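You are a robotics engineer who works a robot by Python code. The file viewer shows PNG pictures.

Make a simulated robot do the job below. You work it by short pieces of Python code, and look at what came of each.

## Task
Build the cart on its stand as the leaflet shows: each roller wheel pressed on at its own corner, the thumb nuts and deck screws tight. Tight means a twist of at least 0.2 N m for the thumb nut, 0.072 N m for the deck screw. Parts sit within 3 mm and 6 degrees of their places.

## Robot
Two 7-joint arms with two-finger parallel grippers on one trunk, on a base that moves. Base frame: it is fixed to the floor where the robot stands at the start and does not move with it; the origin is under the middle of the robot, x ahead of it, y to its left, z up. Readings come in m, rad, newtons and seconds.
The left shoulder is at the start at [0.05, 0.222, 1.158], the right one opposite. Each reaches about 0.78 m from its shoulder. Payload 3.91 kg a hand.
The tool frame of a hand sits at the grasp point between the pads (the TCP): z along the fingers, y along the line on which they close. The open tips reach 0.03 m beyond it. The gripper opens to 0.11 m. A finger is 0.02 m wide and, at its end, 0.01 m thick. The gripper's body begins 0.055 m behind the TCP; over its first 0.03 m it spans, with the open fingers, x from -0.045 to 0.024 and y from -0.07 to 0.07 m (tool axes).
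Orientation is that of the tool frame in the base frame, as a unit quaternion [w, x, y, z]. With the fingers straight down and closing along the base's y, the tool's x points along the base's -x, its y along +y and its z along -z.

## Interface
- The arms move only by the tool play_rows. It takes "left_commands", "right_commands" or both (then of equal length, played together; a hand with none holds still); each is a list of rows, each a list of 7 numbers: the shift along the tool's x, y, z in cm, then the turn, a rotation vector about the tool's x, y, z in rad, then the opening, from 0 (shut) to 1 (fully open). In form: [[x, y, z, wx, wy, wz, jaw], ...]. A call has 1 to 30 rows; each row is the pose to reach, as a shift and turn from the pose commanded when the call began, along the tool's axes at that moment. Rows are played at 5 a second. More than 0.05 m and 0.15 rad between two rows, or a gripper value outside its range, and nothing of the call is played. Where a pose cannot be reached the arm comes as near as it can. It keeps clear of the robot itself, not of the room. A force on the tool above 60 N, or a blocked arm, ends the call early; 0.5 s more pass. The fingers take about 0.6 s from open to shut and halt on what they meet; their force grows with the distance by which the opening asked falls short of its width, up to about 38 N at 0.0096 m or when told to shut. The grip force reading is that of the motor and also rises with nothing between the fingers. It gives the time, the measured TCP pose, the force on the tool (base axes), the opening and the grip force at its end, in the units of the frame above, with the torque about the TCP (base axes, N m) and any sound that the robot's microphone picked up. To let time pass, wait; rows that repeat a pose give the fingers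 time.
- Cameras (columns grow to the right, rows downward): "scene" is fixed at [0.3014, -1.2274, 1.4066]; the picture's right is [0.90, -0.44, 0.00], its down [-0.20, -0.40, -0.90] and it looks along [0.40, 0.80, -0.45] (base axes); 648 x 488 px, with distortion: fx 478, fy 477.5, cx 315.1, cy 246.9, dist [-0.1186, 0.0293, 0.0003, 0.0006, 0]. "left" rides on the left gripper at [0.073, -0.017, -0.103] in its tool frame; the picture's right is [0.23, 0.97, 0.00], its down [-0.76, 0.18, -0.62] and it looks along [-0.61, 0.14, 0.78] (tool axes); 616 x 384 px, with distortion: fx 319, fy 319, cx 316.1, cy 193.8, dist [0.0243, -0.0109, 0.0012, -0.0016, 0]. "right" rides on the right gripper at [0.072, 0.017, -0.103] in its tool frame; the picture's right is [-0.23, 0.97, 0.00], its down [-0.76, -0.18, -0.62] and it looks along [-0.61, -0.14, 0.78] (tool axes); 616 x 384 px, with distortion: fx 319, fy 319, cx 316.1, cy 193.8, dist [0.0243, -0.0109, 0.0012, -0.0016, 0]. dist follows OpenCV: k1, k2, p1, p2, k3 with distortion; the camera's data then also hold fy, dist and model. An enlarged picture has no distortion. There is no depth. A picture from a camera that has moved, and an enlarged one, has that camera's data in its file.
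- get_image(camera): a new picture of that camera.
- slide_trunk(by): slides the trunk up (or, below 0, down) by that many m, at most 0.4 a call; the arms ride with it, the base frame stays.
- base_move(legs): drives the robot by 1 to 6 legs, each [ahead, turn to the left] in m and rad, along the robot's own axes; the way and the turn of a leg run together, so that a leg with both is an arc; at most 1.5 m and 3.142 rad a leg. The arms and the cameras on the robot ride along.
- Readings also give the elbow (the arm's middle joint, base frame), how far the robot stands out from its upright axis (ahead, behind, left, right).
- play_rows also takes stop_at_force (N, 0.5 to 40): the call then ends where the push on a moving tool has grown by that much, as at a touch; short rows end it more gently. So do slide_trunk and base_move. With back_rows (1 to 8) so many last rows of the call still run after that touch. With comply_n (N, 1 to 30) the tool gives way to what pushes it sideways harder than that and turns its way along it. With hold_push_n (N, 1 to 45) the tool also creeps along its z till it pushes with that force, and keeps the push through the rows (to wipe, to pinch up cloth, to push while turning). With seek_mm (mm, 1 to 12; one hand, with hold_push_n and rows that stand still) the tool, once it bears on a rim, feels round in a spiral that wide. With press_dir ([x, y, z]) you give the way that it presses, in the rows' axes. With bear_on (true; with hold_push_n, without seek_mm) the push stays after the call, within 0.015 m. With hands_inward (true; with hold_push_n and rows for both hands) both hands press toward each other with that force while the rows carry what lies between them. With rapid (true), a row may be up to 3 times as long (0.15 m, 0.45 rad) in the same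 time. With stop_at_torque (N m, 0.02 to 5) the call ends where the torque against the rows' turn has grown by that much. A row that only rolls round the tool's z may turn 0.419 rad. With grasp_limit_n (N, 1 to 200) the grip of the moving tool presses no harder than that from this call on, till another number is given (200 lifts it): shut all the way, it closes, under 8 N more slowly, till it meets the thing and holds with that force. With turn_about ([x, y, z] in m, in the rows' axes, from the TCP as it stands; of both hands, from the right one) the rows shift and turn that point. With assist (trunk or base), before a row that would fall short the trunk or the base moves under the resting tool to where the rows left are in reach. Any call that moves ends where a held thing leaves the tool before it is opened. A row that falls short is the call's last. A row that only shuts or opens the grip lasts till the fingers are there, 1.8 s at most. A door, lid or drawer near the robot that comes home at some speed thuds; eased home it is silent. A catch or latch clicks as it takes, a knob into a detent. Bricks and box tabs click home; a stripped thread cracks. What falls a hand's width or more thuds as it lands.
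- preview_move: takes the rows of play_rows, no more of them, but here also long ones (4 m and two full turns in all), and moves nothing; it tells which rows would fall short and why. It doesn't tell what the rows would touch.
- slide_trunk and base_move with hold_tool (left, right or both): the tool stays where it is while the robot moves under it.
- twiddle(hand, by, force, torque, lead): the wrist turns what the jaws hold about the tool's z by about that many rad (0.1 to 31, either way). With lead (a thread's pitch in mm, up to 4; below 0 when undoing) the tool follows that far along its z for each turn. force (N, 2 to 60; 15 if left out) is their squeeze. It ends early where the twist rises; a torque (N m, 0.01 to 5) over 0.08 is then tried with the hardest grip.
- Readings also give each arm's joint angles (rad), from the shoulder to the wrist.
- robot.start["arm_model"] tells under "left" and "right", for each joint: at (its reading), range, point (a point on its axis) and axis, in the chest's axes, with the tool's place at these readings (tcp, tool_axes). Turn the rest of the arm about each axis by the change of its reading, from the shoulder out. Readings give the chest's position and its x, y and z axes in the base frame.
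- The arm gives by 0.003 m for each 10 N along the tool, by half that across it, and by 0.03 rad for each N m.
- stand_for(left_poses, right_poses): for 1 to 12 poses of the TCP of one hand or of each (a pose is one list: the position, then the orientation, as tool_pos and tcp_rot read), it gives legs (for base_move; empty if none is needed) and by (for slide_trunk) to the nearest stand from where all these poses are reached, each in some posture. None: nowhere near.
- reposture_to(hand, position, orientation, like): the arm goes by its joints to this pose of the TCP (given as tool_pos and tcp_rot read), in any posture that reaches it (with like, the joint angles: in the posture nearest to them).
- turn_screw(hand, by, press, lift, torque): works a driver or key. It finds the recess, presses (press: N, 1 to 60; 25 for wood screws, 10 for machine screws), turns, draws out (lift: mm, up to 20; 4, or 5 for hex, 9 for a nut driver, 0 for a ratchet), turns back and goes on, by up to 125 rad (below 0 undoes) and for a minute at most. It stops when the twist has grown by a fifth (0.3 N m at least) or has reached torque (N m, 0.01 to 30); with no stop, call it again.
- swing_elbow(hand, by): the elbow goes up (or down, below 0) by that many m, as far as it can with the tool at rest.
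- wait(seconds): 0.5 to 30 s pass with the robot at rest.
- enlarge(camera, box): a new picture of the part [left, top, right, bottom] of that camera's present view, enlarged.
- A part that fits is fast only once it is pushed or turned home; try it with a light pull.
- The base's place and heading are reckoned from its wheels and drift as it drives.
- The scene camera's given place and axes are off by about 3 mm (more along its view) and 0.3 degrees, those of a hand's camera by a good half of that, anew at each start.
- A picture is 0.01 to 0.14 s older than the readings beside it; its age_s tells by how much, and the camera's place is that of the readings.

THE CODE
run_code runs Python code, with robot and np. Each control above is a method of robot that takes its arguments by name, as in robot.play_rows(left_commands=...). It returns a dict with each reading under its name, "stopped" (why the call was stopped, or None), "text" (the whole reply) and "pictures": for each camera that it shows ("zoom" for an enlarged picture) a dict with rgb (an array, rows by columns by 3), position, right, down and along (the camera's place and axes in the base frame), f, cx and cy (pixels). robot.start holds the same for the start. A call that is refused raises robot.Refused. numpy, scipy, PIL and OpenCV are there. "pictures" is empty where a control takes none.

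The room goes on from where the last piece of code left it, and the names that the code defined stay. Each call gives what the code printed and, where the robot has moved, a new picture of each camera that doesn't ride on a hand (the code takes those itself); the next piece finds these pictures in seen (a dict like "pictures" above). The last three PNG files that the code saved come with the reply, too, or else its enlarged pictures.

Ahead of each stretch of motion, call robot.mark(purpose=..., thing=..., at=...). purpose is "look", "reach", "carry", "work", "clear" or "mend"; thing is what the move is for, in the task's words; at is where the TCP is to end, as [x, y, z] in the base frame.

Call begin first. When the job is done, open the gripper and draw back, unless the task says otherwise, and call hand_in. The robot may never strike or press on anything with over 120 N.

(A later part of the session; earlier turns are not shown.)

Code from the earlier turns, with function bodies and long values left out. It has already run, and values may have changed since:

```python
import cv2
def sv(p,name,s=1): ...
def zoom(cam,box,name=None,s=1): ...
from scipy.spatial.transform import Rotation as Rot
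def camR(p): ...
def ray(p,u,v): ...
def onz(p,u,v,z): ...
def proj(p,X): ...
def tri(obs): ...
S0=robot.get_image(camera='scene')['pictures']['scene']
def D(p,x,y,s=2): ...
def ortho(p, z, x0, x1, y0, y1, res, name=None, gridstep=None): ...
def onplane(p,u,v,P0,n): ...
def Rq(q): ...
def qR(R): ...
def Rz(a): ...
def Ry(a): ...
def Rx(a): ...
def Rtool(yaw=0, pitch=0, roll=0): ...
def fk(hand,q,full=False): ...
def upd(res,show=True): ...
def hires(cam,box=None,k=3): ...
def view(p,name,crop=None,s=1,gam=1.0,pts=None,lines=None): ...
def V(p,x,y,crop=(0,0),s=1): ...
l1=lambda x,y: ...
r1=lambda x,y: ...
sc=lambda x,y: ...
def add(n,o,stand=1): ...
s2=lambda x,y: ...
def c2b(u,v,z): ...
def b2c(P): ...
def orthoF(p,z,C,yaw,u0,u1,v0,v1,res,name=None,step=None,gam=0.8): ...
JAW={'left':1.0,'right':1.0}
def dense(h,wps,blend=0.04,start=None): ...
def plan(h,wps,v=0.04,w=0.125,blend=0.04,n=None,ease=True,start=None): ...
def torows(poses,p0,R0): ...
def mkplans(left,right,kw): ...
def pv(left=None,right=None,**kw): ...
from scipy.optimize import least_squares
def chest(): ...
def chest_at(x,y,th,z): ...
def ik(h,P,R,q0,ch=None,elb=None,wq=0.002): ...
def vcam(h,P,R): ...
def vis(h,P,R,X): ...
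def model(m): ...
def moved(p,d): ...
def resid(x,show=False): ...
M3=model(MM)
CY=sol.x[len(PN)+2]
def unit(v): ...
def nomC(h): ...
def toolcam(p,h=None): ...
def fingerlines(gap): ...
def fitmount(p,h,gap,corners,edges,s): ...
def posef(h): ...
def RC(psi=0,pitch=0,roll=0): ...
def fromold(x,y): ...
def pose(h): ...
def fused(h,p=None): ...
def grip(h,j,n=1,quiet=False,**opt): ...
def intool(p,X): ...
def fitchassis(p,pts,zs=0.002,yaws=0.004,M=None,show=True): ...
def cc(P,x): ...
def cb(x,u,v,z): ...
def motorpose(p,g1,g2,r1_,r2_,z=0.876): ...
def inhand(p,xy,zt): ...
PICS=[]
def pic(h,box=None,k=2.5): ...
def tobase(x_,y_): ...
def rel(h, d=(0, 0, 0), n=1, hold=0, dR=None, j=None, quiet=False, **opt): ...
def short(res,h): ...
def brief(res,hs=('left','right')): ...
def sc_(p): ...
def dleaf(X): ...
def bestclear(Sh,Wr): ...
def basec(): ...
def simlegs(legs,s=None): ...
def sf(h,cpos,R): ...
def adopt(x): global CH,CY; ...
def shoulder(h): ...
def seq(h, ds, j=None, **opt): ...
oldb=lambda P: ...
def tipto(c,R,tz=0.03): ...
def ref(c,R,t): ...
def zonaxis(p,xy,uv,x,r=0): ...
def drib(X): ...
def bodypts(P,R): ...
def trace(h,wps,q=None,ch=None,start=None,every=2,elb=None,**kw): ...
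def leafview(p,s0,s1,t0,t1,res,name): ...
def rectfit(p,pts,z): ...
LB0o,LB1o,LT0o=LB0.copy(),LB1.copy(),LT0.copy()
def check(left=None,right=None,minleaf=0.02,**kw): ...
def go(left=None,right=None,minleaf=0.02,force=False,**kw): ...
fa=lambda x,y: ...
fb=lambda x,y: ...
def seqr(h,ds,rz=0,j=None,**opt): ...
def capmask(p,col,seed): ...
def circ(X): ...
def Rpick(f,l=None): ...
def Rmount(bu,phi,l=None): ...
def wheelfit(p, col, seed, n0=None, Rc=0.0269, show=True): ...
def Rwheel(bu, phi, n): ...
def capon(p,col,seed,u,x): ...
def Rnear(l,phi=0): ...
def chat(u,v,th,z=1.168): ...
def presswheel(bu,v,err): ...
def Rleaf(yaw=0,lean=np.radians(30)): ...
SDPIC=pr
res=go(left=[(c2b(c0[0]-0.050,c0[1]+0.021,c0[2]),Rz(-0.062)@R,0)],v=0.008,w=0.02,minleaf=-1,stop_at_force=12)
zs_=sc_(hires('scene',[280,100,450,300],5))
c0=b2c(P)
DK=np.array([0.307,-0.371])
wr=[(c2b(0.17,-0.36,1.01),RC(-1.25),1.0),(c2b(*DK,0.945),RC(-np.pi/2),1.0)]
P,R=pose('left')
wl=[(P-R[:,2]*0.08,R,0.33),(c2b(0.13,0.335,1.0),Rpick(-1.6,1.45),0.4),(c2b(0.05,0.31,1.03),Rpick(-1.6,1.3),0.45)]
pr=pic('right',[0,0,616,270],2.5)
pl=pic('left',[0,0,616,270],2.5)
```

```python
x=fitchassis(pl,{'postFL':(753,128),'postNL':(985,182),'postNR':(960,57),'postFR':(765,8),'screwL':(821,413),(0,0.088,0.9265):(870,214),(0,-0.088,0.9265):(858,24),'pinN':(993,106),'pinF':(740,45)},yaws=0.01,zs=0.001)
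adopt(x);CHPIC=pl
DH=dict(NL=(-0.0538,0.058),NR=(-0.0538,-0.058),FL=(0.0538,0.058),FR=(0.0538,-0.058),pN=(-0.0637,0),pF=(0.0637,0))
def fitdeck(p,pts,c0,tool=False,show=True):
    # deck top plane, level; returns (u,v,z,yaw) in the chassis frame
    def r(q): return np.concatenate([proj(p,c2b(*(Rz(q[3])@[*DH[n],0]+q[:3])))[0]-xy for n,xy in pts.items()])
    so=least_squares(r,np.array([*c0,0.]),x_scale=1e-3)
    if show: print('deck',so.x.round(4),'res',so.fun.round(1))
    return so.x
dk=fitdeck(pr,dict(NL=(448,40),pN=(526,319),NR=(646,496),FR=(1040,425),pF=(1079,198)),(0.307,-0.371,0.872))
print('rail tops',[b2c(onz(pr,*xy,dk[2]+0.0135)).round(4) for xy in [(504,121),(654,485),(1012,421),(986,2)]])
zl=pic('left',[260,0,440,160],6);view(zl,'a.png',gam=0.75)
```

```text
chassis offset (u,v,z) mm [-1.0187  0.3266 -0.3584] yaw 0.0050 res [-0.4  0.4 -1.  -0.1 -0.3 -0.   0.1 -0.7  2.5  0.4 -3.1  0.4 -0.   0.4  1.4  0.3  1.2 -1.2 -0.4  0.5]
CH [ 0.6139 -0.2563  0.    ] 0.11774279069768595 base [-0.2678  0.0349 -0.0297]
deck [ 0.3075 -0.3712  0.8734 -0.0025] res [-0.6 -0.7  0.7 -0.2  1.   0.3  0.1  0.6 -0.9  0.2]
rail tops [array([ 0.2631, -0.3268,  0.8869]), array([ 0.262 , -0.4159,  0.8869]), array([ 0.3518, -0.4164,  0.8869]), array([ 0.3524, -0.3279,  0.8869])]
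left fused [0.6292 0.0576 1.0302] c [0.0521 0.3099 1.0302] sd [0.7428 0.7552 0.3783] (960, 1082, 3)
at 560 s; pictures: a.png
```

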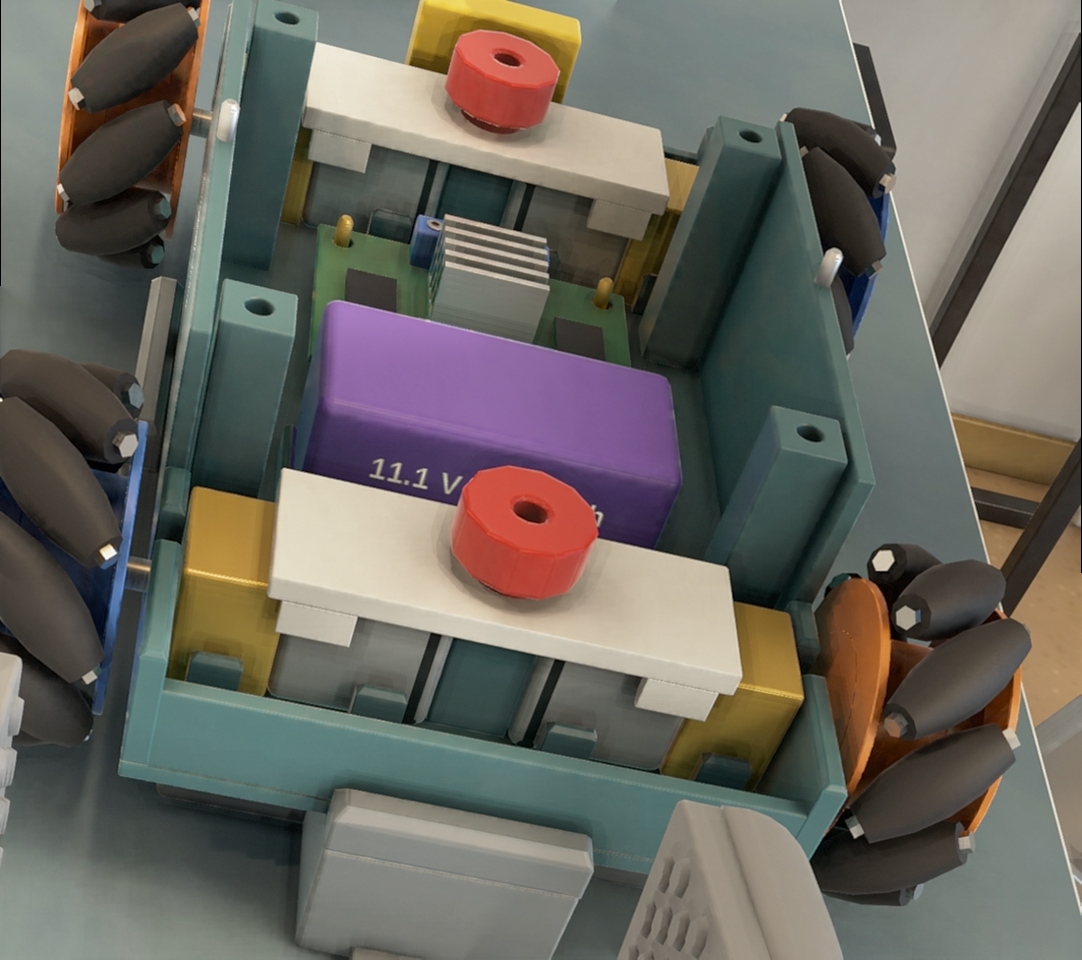

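```python
Rd=RC(-np.pi/2+dk[3])
go(right=[(c2b(dk[0],dk[1],0.9058),Rd,0.94)],v=0.012)
grip('right',0.0)
pr=pic('right',[0,0,616,270],2.5);view(pr,'a.png',gam=0.6)
```

```text
right end c [ 0.3075 -0.3712  0.9058] box [ 0.307 -0.372  0.906] [ 0.307 -0.371  0.938] leaf min 0.141 (row 0) lowest 0.876 5 rows
t 561.4 stops so far: 3
   right c [ 0.3073 -0.3701  0.9057] z [ 0.0071  0.0016 -1.    ] F(uvz) [ 0.3 -0.3 -0.6] T [-0.037  0.025  0.   ] gap 0.1035 0.0 []
      q [1.33, 0.625, -1.21, 0.693, -1.861, 1.552, -1.559] elb [ 0.0161 -0.3563  1.1015]
t 562.1 stops so far: 3
   right c [ 0.3073 -0.3704  0.906 ] z [ 0.008   0.0021 -1.    ] F(uvz) [-0.2 -0.7 -0.2] T [-0.053 -0.024 -0.03 ] gap 0.0894 38.1 [('left_mean force', [-0.04, -0.13, -0.13]), ('right_mean force', [-0.06, 0.06, 0.07])]
      q [1.33, 0.627, -1.208, 0.695, -1.861, 1.552, -1.559] elb [ 0.0161 -0.3563  1.1015]
right fused [ 0.9622 -0.5881  0.9062] c [ 0.307  -0.3704  0.9062] sd [0.4222 1.0856 0.4002] (680, 1539, 3)
at 562 s; pictures: scene, a.png
```

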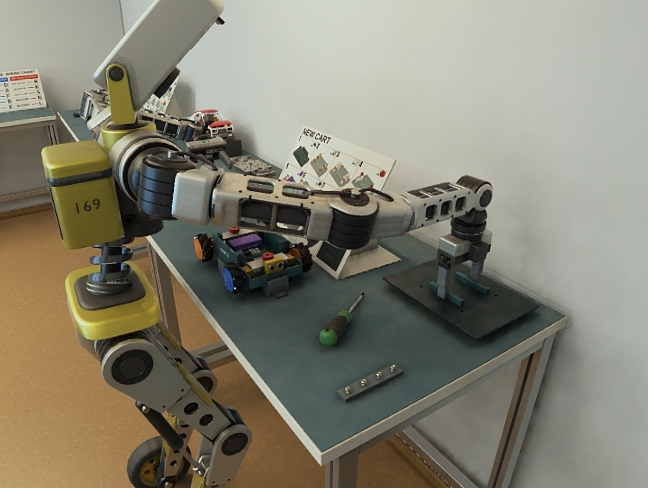

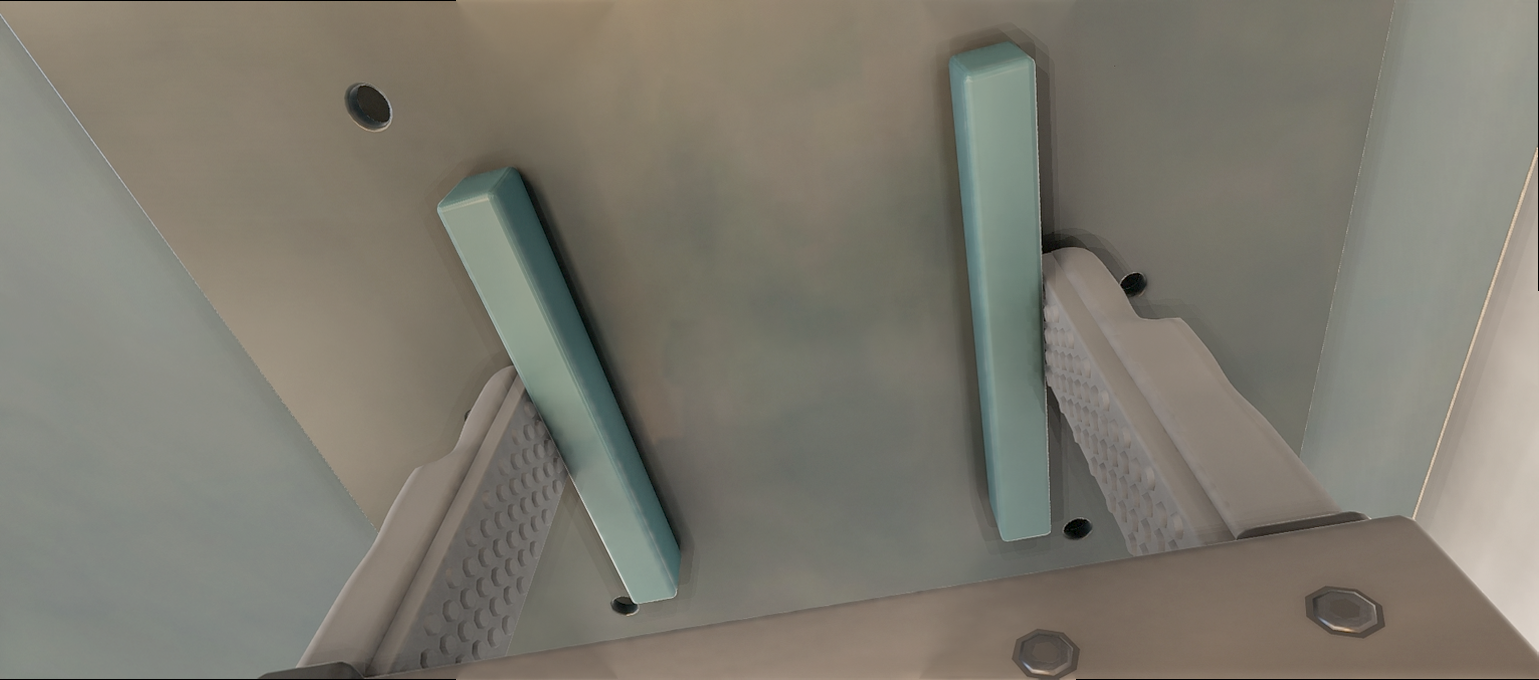

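```python
dk2=fitdeck(pr,dict(NL=(369,106),NR=(624,605),FR=(1078,528),pF=(1133,283)),dk[:3])
dkT=pr['R'].T@(c2b(*dk2[:3])-pr['P']);dkR=pr['R'].T@Rz(CY+dk2[3]);print(dkT)
Rd=Rz(CY)@dkR.T
P,R=pose('right');c0=b2c(P)
wr=[(P+[0,0,0.05],R,0),(c2b(0.07,-0.35,1.02),Rd,0),(c2b(0.055,-0.15,1.02),Rd,0),(ref((0,0,0.985),Rd,dkT),Rd,0),(ref((0,0,0.952),Rd,dkT),Rd,0)]
trace('right',wr,blend=0.03,v=0.035)
Pl_=plan('right',wr,blend=0.03,v=0.035)
E=np.array([[a,b,0] for a in np.linspace(-.1,.1,11) for b in np.linspace(-.135,.135,14)])
print('deck-leaflet',np.array([dleaf(np.array([b2c(p+R_@(dkT+dkR@e)) for e in E])).min() for p,R_,j in Pl_]).round(3))
print(check(right=wr,blend=0.03,v=0.035))
```

```text
deck [ 0.3073 -0.3713  0.8737 -0.0028] res [-0.2 -1.   1.8  0.7 -0.1  0.5 -1.   0.2]
[-0.001   0.0001  0.0326]
0 [ 0.307 -0.37   0.925] q [ 1.36  0.64 -1.2   0.72 -1.86  1.59 -1.54] err 0.000 elb [ 0.02 -0.36  1.11] leaf: fore 0.204 body 0.182 cam 0.142 rib 0.266 lowz 0.979 maxu 0.359
2 [ 0.266 -0.367  0.967] q [ 1.35  0.83 -1.17  1.1  -1.81  1.71 -1.37] err 0.000 elb [-0.02 -0.4   1.12] leaf: fore 0.209 body 0.178 cam 0.122 rib 0.262 lowz 1.022 maxu 0.317
4 [ 0.2   -0.361  0.985] q [ 1.29  1.06 -1.12  1.49 -1.72  1.76 -1.21] err 0.000 elb [-0.07 -0.44  1.12] leaf: fore 0.226 body 0.173 cam 0.129 rib 0.257 lowz 1.039 maxu 0.252
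6 [ 0.135 -0.356  1.003] q [ 1.26  1.26 -1.08  1.8  -1.62  1.77 -1.08] err 0.000 elb [-0.13 -0.47  1.13] leaf: fore 0.260 body 0.179 cam 0.164 rib 0.261 lowz 1.057 maxu 0.186
8 [ 0.073 -0.339  1.019] q [ 1.25  1.42 -1.05  2.06 -1.52  1.77 -0.97] err 0.000 elb [-0.17 -0.48  1.15] leaf: fore 0.295 body 0.196 cam 0.206 rib 0.270 lowz 1.073 maxu 0.125
10 [ 0.064 -0.272  1.02 ] q [ 1.28  1.28 -1.05  2.19 -1.5   1.81 -0.7 ] err 0.000 elb [-0.13 -0.47  1.14] leaf: fore 0.269 body 0.158 cam 0.193 rib 0.220 lowz 1.074 maxu 0.116
12 [ 0.059 -0.204  1.02 ] q [ 1.31  1.07 -1.07  2.26 -1.5   1.85 -0.43] err 0.000 elb [-0.08 -0.45  1.13] leaf: fore 0.255 body 0.139 cam 0.197 rib 0.178 lowz 1.074 maxu 0.111
14 [ 0.049 -0.137  1.02 ] q [ 1.35  0.83 -1.12  2.28 -1.51  1.88 -0.18] err 0.000 elb [-0.02 -0.4   1.12] leaf: fore 0.261 body 0.146 cam 0.208 rib 0.161 lowz 1.074 maxu 0.101
16 [ 0.027 -0.072  1.019] q [ 1.38  0.59 -1.18  2.28 -1.51  1.88  0.07] err 0.000 elb [ 0.03 -0.35  1.12] leaf: fore 0.260 body 0.167 cam 0.229 rib 0.181 lowz 1.073 maxu 0.078
18 [ 0.003 -0.008  1.017] q [ 1.41  0.34 -1.25  2.23 -1.53  1.87  0.28] err 0.000 elb [ 0.06 -0.28  1.12] leaf: fore 0.232 body 0.189 cam 0.251 rib 0.206 lowz 1.072 maxu 0.055
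20 [-0.     0.001  0.985] q [ 1.36  0.32 -1.33  2.23 -1.64  1.83  0.28] err 0.000 elb [ 0.06 -0.27  1.1 ] leaf: fore 0.222 body 0.176 cam 0.238 rib 0.210 lowz 1.039 maxu 0.051
deck-leaflet [0.084 0.075 0.071 0.068 0.065 0.062 0.059 0.057 0.057 0.046 0.047 0.05  0.052 0.054 0.06  0.069 0.079 0.089 0.099 0.092 0.086]
right end c [-0.0004  0.0009  0.9846] box [-0.    -0.37   0.925] [0.307 0.001 1.02 ] leaf min 0.121 (row 3) lowest 0.895 21 rows
True
at 562 s; pictures: scene
```

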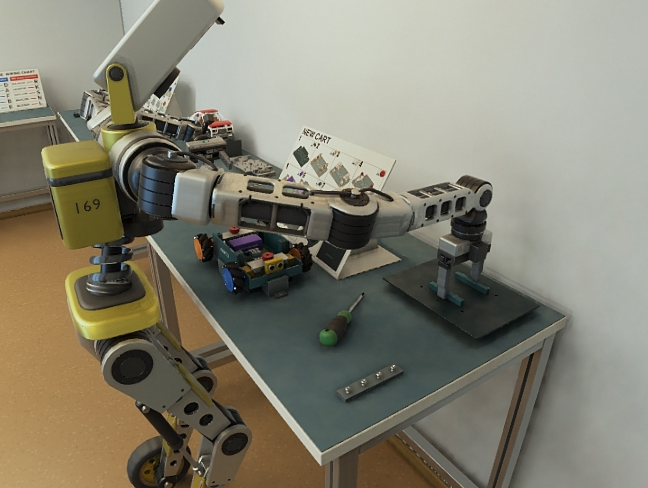

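```python
robot.mark(purpose='carry',thing='deck',at=list(ref((0,0,0.939),Rd,dkT)))
go(right=wr,blend=0.03,v=0.032)
pr=pic('right',[0,0,616,270],2.5);view(pr,'a.png',gam=0.6)
pl=pic('left',[200,0,520,200],4);view(pl,'b.png',gam=0.7)
```

```text
right end c [-0.0004  0.0009  0.9846] box [-0.    -0.37   0.923] [0.307 0.001 1.02 ] leaf min 0.120 (row 3) lowest 0.893 23 rows
t 567.1 stops so far: 3
   right c [0.0009 0.0011 0.9829] z [ 0.008   0.0028 -1.    ] F(uvz) [-0.1  0.2 -3. ] T [ 0.008 -0.021  0.   ] gap 0.0894 37.8 []
      q [1.536, 0.354, -1.484, 2.231, -1.559, 1.649, 0.281] elb [ 0.0581 -0.278   1.1511]
right fused [ 0.6143 -0.255   0.9828] c [0.0006 0.0013 0.9828] sd [0.4946 0.4597 0.2272] (680, 1539, 3)
left fused [0.6295 0.0573 1.0303] c [0.0524 0.3095 1.0303] sd [0.5628 0.6122 0.5565] (803, 1281, 3)
at 567 s; pictures: scene, a.png, b.png
```

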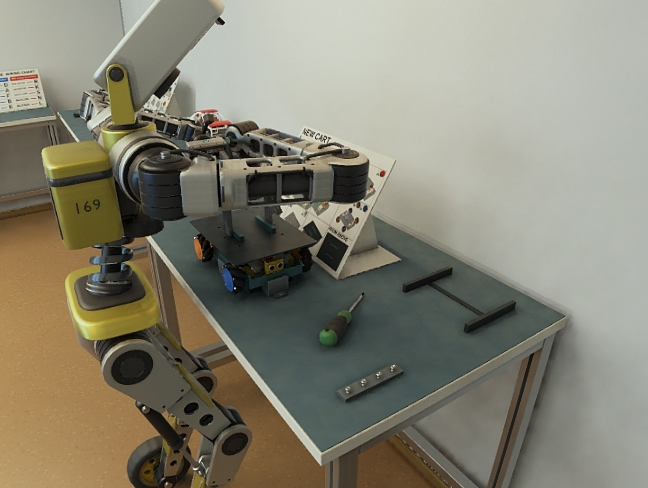

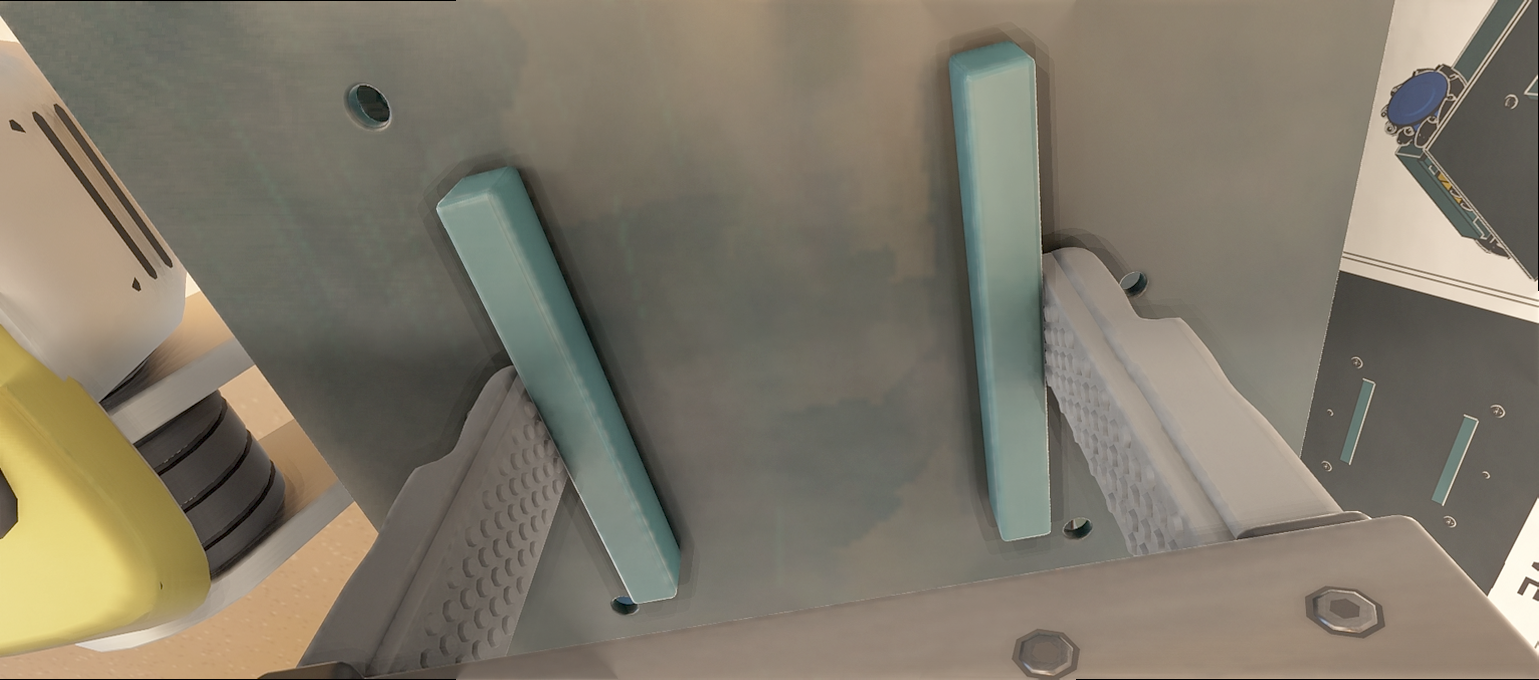

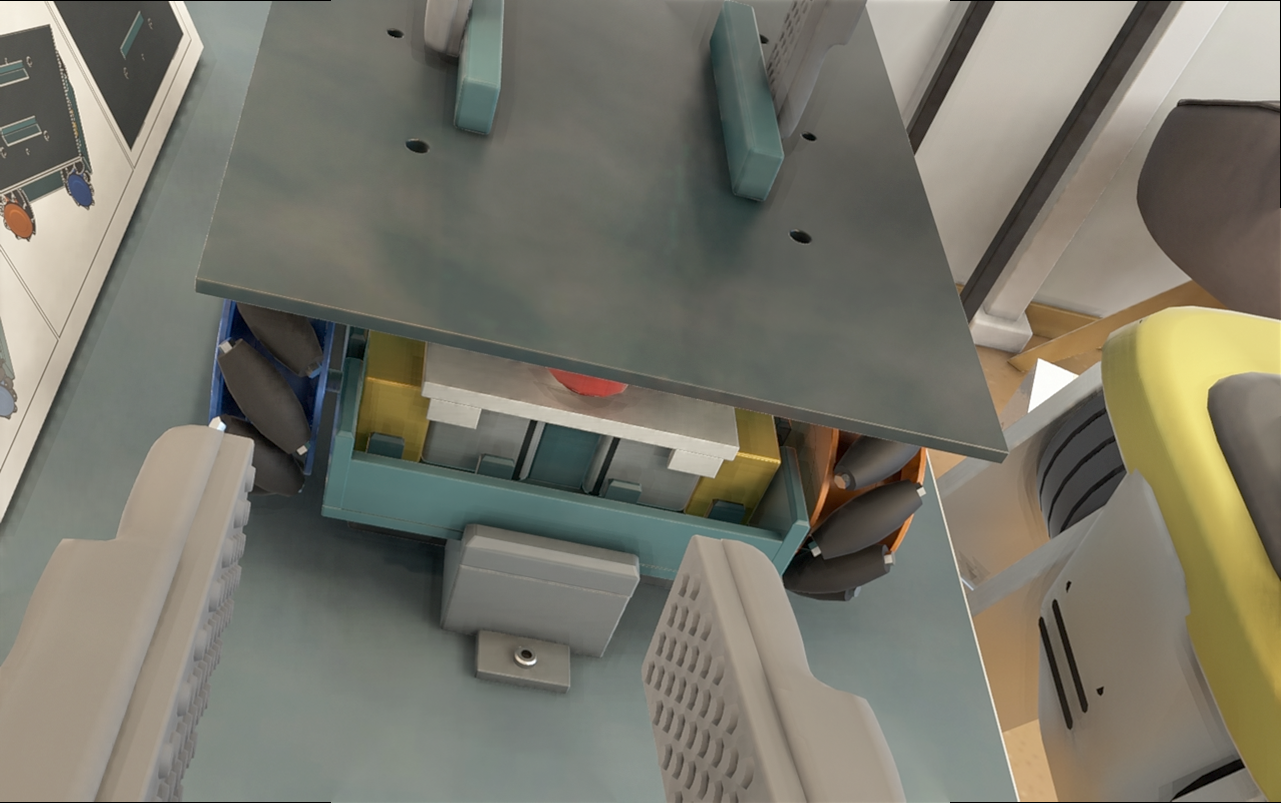

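```python
def samecam(p,q):
    p=dict(p);p.update({k:q[k] for k in ('position','right','down','along','P','R')});return p
plc=samecam(pl,CHPIC)
print('screwL check',b2c(onz(plc,526,654,M3['screwL'][2]-0.0004)))
DH.update(cFL=(0.1,0.135),cNL=(-0.1,0.135))
d3=fitdeck(plc,dict(FL=(417,146),NL=(801,236),pF=(395,33),pN=(809,136)),(0,0,0.95))
d4=fitdeck(plc,dict(FL=(417,146),NL=(801,236),pF=(395,33),pN=(809,136),cFL=(197,280),cNL=(1007,452)),(0,0,0.95))
print('by right hand',b2c(pr['P']+pr['R']@dkT),Rot.from_matrix(Rz(-CY)@pr['R']@dkR).as_rotvec())
zr_=pic('right',[100,10,200,72],6);view(zr_,'a.png',gam=0.5,s=1.5,pts=[c2b(*M3['postNL'])])
```

```text
screwL check [-0.0003  0.1406  0.856 ]
deck [0.0016 0.0016 0.9532 0.0018] res [ 0.8 -0.8  0.5  0.5 -0.6 -0.4 -0.8  0.8]
deck [ 0.0013 -0.0012  0.9515  0.0014] res [ 1.2  0.2 -2.3  0.8  0.1  1.5 -3.4  1.8 -0.3 -3.3  3.9  0. ]
by right hand [0.0009 0.0004 0.9502] [ 0.0002  0.0003 -0.0021]
right fused [ 0.6143 -0.255   0.9828] c [0.0006 0.0013 0.9828] sd [0.4946 0.4597 0.2272] (385, 616, 3)
at 567 s; pictures: a.png
```

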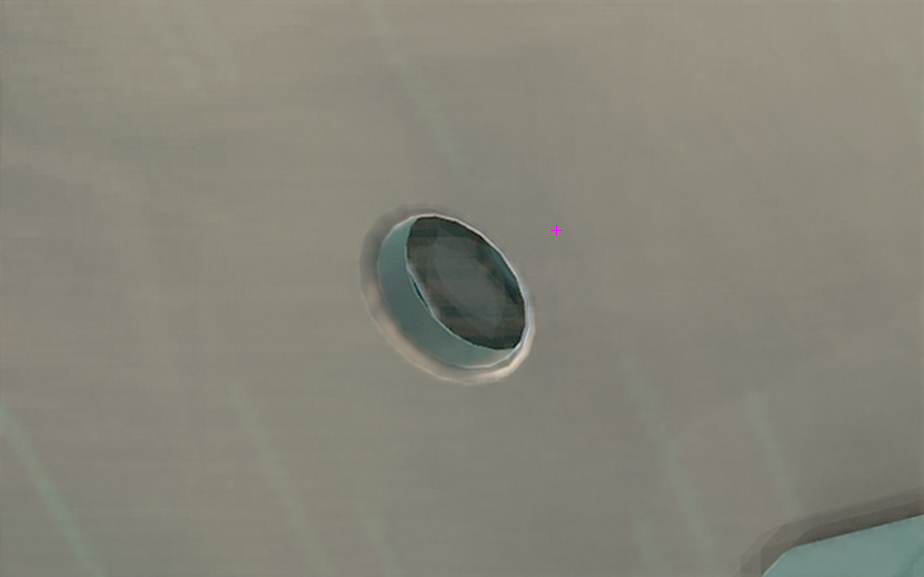

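```python
pl2=samecam(pic('left',[0,0,616,270],2.5),CHPIC)
a=cv2.cvtColor(pl2['rgb'],cv2.COLOR_RGB2GRAY).astype(np.float32);b=cv2.cvtColor(CHPIC['rgb'],cv2.COLOR_RGB2GRAY).astype(np.float32)
print(cv2.phaseCorrelate(a[320:450,740:900],b[320:450,740:900]))
zl2=samecam(pic('left',[260,0,440,160],6),CHPIC)
view(zl2,'a.png',gam=0.6,pts=[c2b(*DH[n],0.9502) for n in ('FL','NL','pF','pN')])
zs_=sc_(hires('scene',[205,215,325,305],8));view(zs_,'b.png',gam=0.55,s=1.3)
zr_=pic('right',[400,80,500,142],6);view(zr_,'c.png',gam=0.6,s=1.5,pts=[c2b(*M3['pinF']),c2b(0.0637,0,0.936)])
```

```text
left fused [0.6295 0.0573 1.0303] c [0.0524 0.3095 1.0303] sd [0.5628 0.6122 0.5565] (680, 1539, 3)
((-1.898115403657016, 2.37204965752413), 0.974332534648754)
left fused [0.6295 0.0573 1.0303] c [0.0524 0.3095 1.0303] sd [0.5628 0.6122 0.5565] (960, 1082, 3)
right fused [ 0.6143 -0.255   0.9828] c [0.0006 0.0013 0.9828] sd [0.4946 0.4597 0.2272] (385, 616, 3)
at 567 s; pictures: a.png, b.png, c.png
```

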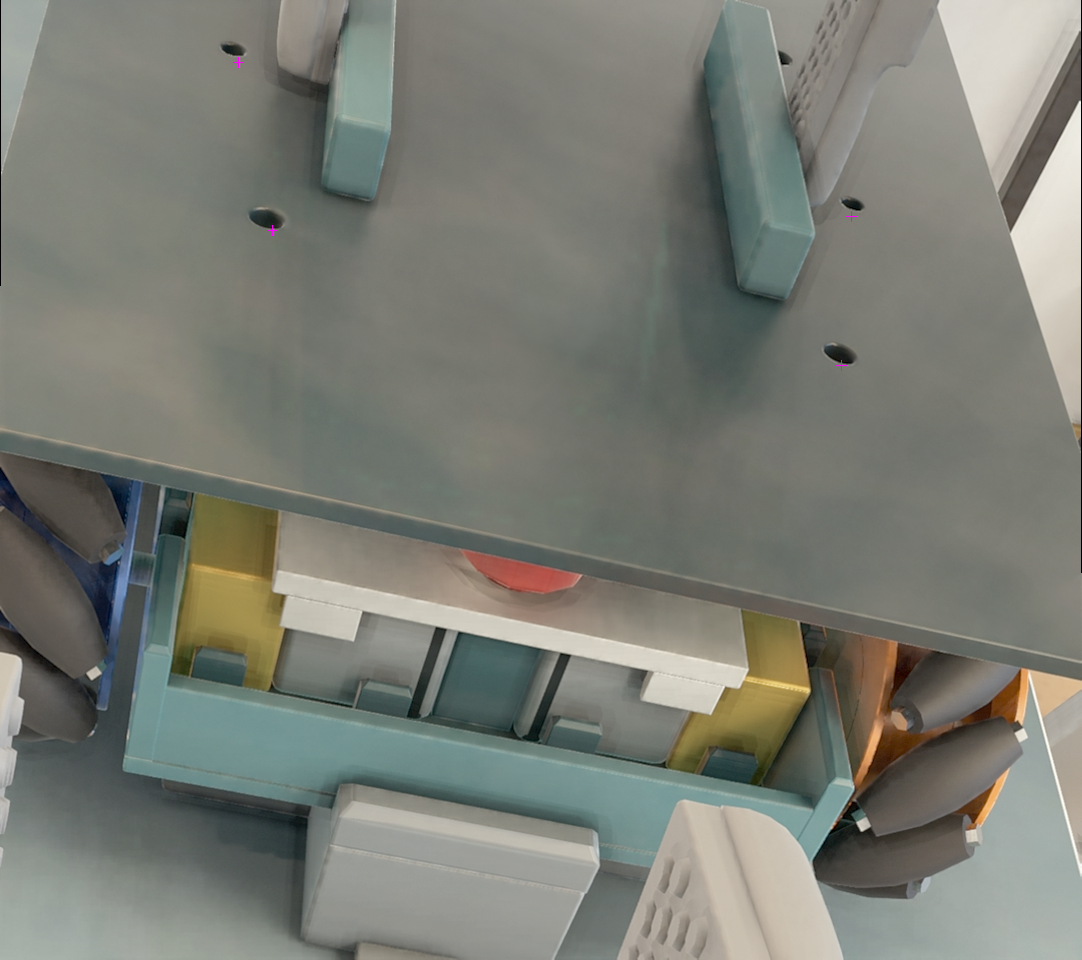

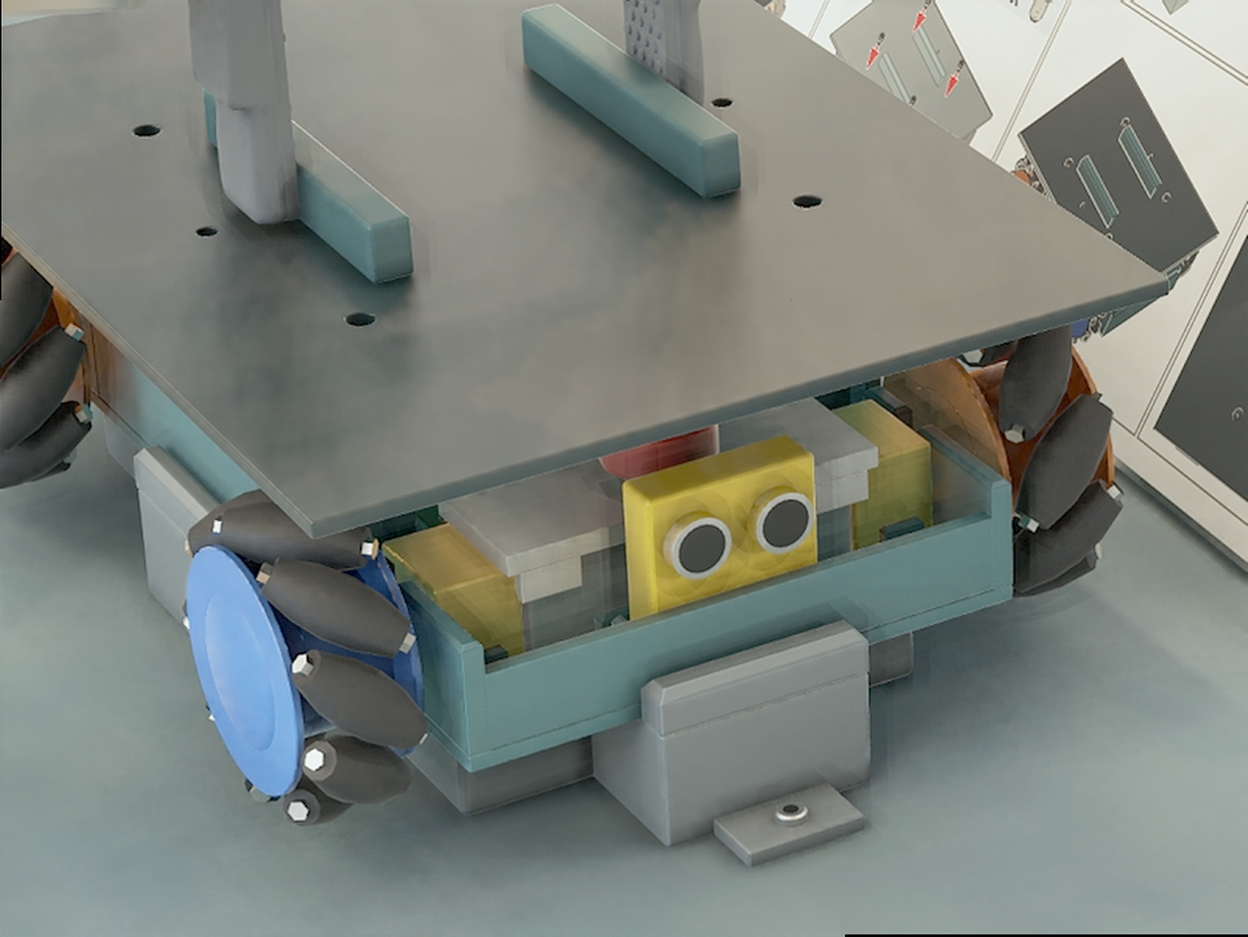

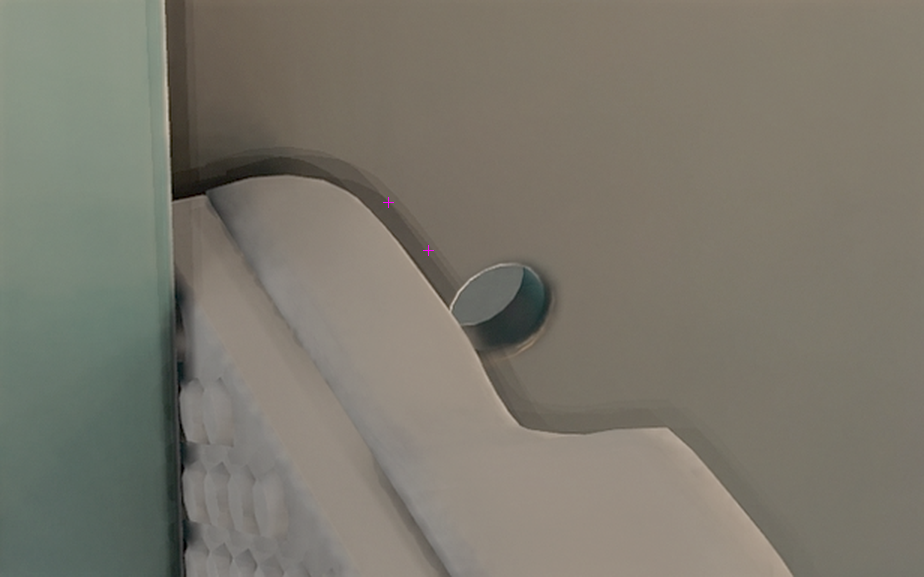

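```python
g=lambda a,b:((a+.5)/1.3-.5,(b+.5)/1.3-.5)
xs=fitchassis(zs_,{'screwR':g(791,808),(-0.065,-0.1245,0.9076):g(470,646),(0.065,-0.1245,0.9076):g(1009,482),(-0.065,-0.1245,0.8783):g(470,772),(0.065,-0.1245,0.8783):g(1014,599),(-0.0729,0.030,0.8846):g(134,462)},yaws=0.01,zs=0.002)
S=dict(NL=g(146,130),pN=g(206,231),NR=g(360,319),FR=g(807,201),pF=g(722,102))
L={n:(a-4.6,b+5.7) for n,(a,b) in dict(FL=(267,218),NL=(840,354),pF=(233,49),pN=(852,204)).items()}
def r(q):
    o=[(proj(zs_,cb(xs,*(Rz(q[3])@[*DH[n],0]+q[:3])))[0]-xy)/1.0 for n,xy in S.items()]
    o+=[(proj(zl2,c2b(*(Rz(q[3])@[*DH[n],0]+q[:3]))-[0,0,0.00036])[0]-xy)/1.5 for n,xy in L.items()]
    return np.concatenate(o)
so=least_squares(r,[0,0,0.95,0],x_scale=1e-3);print(so.x.round(4),so.fun.round(1))
```

```text
chassis offset (u,v,z) mm [-2.885  -3.7944  0.1344] yaw -0.0019 res [ 0.8  0.1 -0.7  0.3 -0.2 -0.2  0.5 -0.  -0.6 -0.1  0.2  0.   0.1 -0.2]
[ 0.0015 -0.      0.9514 -0.0082] [-1.   0.4  0.4  0.2  1.  -0.5  0.2 -0.6 -1.1 -0.   0.1 -1.4 -1.5  0.3  1.9 -0.2 -0.6  1.5]
at 567 s; pictures: none, as the robot has not moved
```

```python
ds=[(-0.0008,-0.0001,-0.001)]+[(-0.0008,-0.0001,-0.001-0.002*i) for i in range(1,9)]
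res=seq('right',ds,stop_at_force=7)
pr=pic('right',[0,0,616,270],2.5);view(pr,'a.png',gam=0.6)
print('deck top',b2c(pr['P']+pr['R']@dkT))
zs_=sc_(hires('scene',[205,215,325,305],8));view(zs_,'b.png',gam=0.55,s=1.3)
```

```text
t 569.5 stops so far: 3 | stopped in row 9 (right hand): the force on the tool changed by as much as was asked; the commanded pose now lies on the row's line, as far along as the tool got
   right c [-0.0006  0.001   0.9722] z [ 0.0079  0.0024 -1.    ] F(uvz) [-0.6 -0.4 -1.7] T [-0.002 -0.02   0.04 ] gap 0.0894 38.2 []
right fused [ 0.613  -0.2554  0.9722] c [-0.0007  0.001   0.9722] sd [0.3451 0.5622 0.2871] (680, 1539, 3)
deck top [-0.0004  0.0001  0.9397]
at 570 s; pictures: scene, a.png, b.png
```

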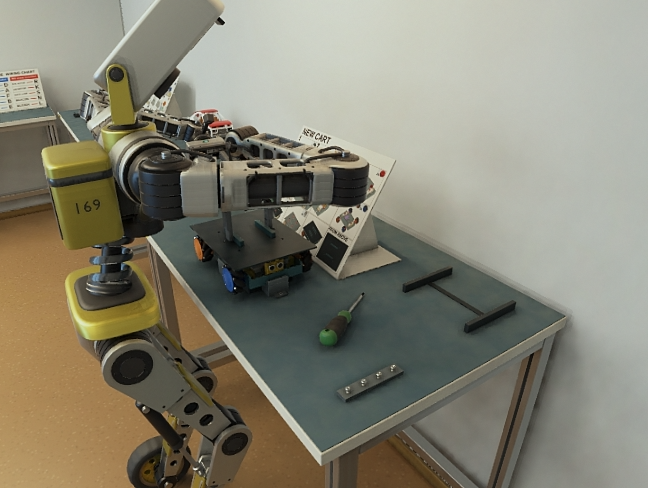

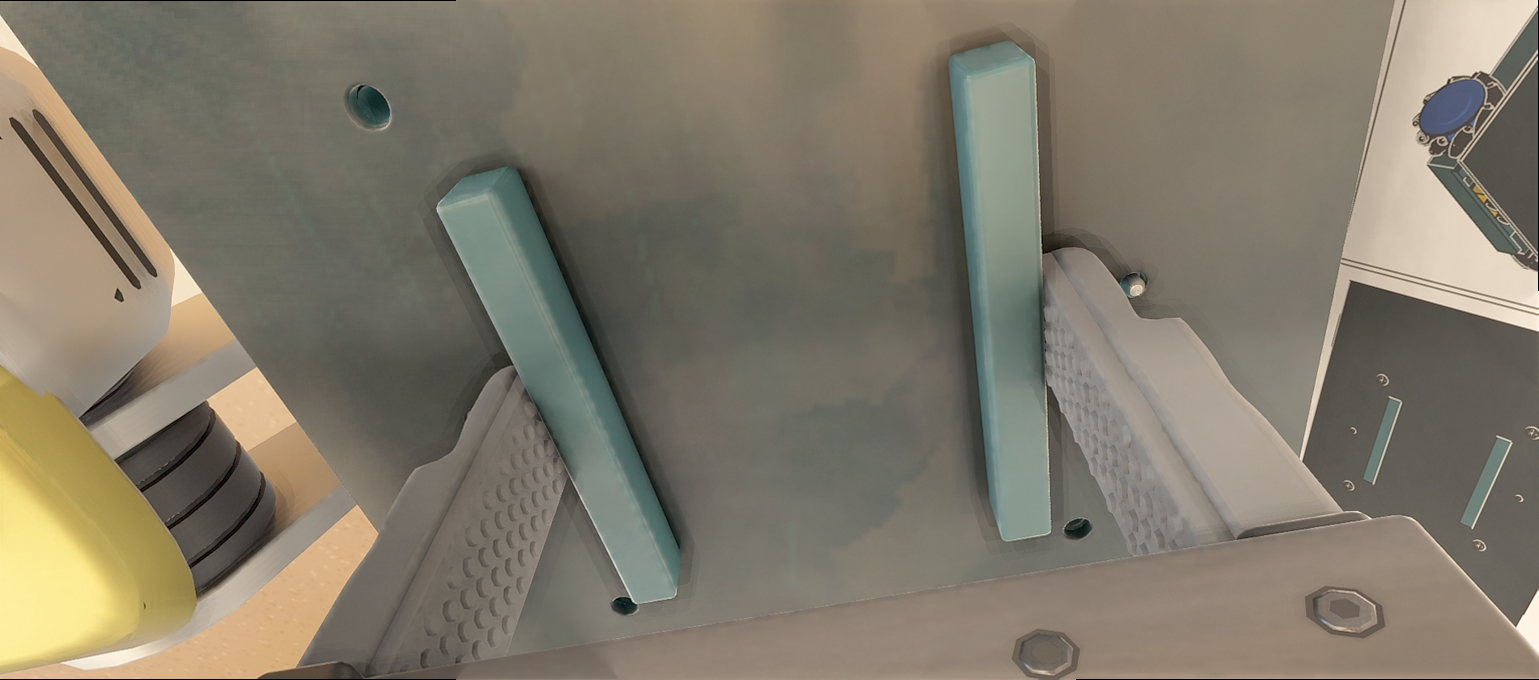

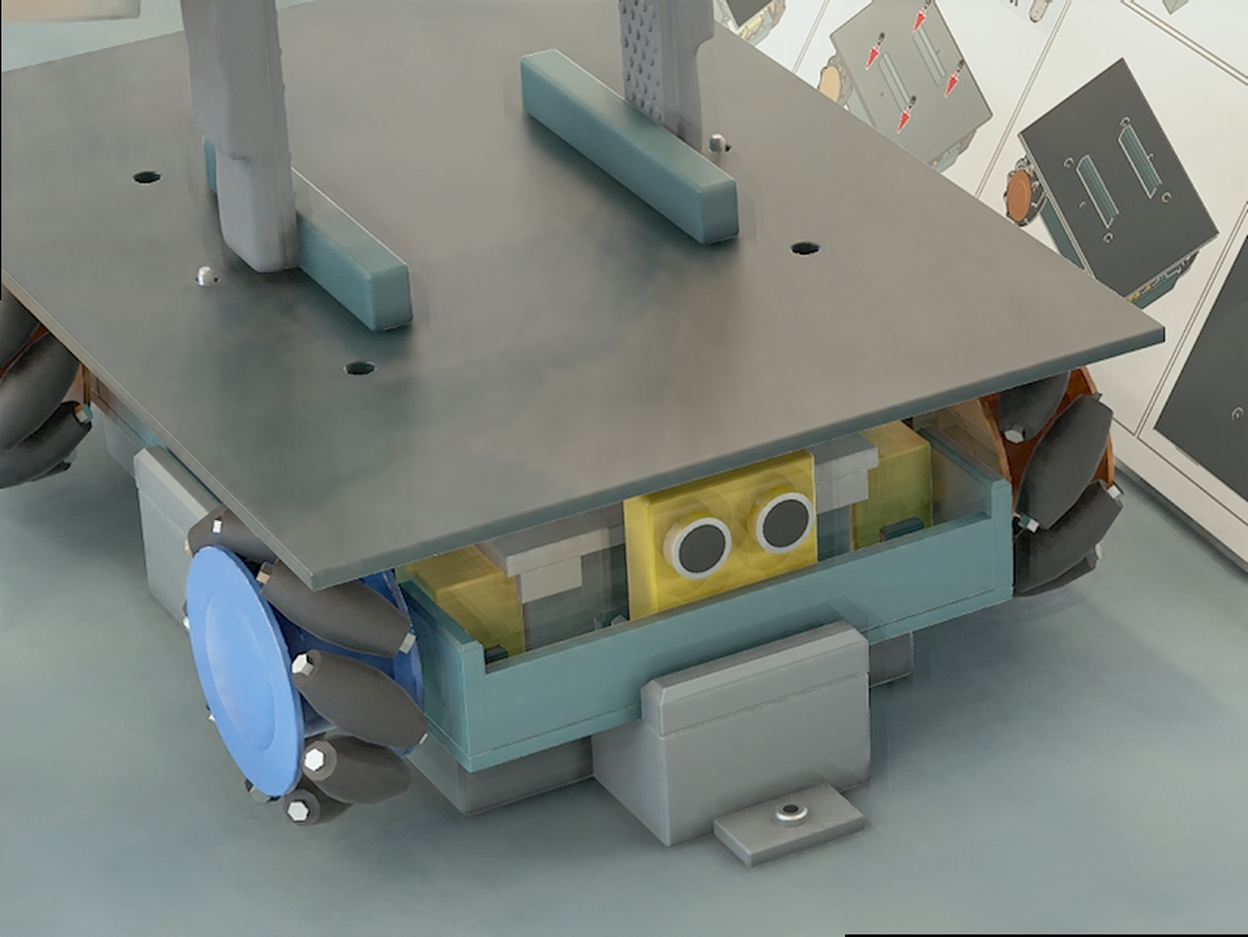

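```python
dh=[p for p in PICS if p.get('cam')=='right' and abs(b2c(p['P'])[2]-0.9439)<0.001 and p['rgb'].shape[1]>1500][-1]
view(SDPIC,'a.png',crop=(290,280,640,500),s=4,gam=0.7)
view(dh,'b.png',crop=(0,600,220,680),s=5,gam=0.7)
X,e=tri([(SDPIC,574,466),(dh,114,664)]);print(b2c(X),e)
for xy in [(341,349),(424,391)]: print(b2c(onz(SDPIC,*xy,X[2])))
print('rack',[b2c(onz(SDPIC,*xy,0.85)).round(4) for xy in [(329,292),(622,447)]])
zk=sc_(hires('scene',[330,355,411,410],8));view(zk,'c.png',s=1.8,gam=0.7)
```

```text
[ 0.0343 -0.4699  0.8614] [0.5, 0.5]
[-0.0626 -0.4704  0.8614]
[-0.0303 -0.4706  0.8614]
rack [array([-0.0756, -0.4576,  0.85  ]), array([ 0.0488, -0.4584,  0.85  ])]
at 570 s; pictures: a.png, b.png, c.png
```

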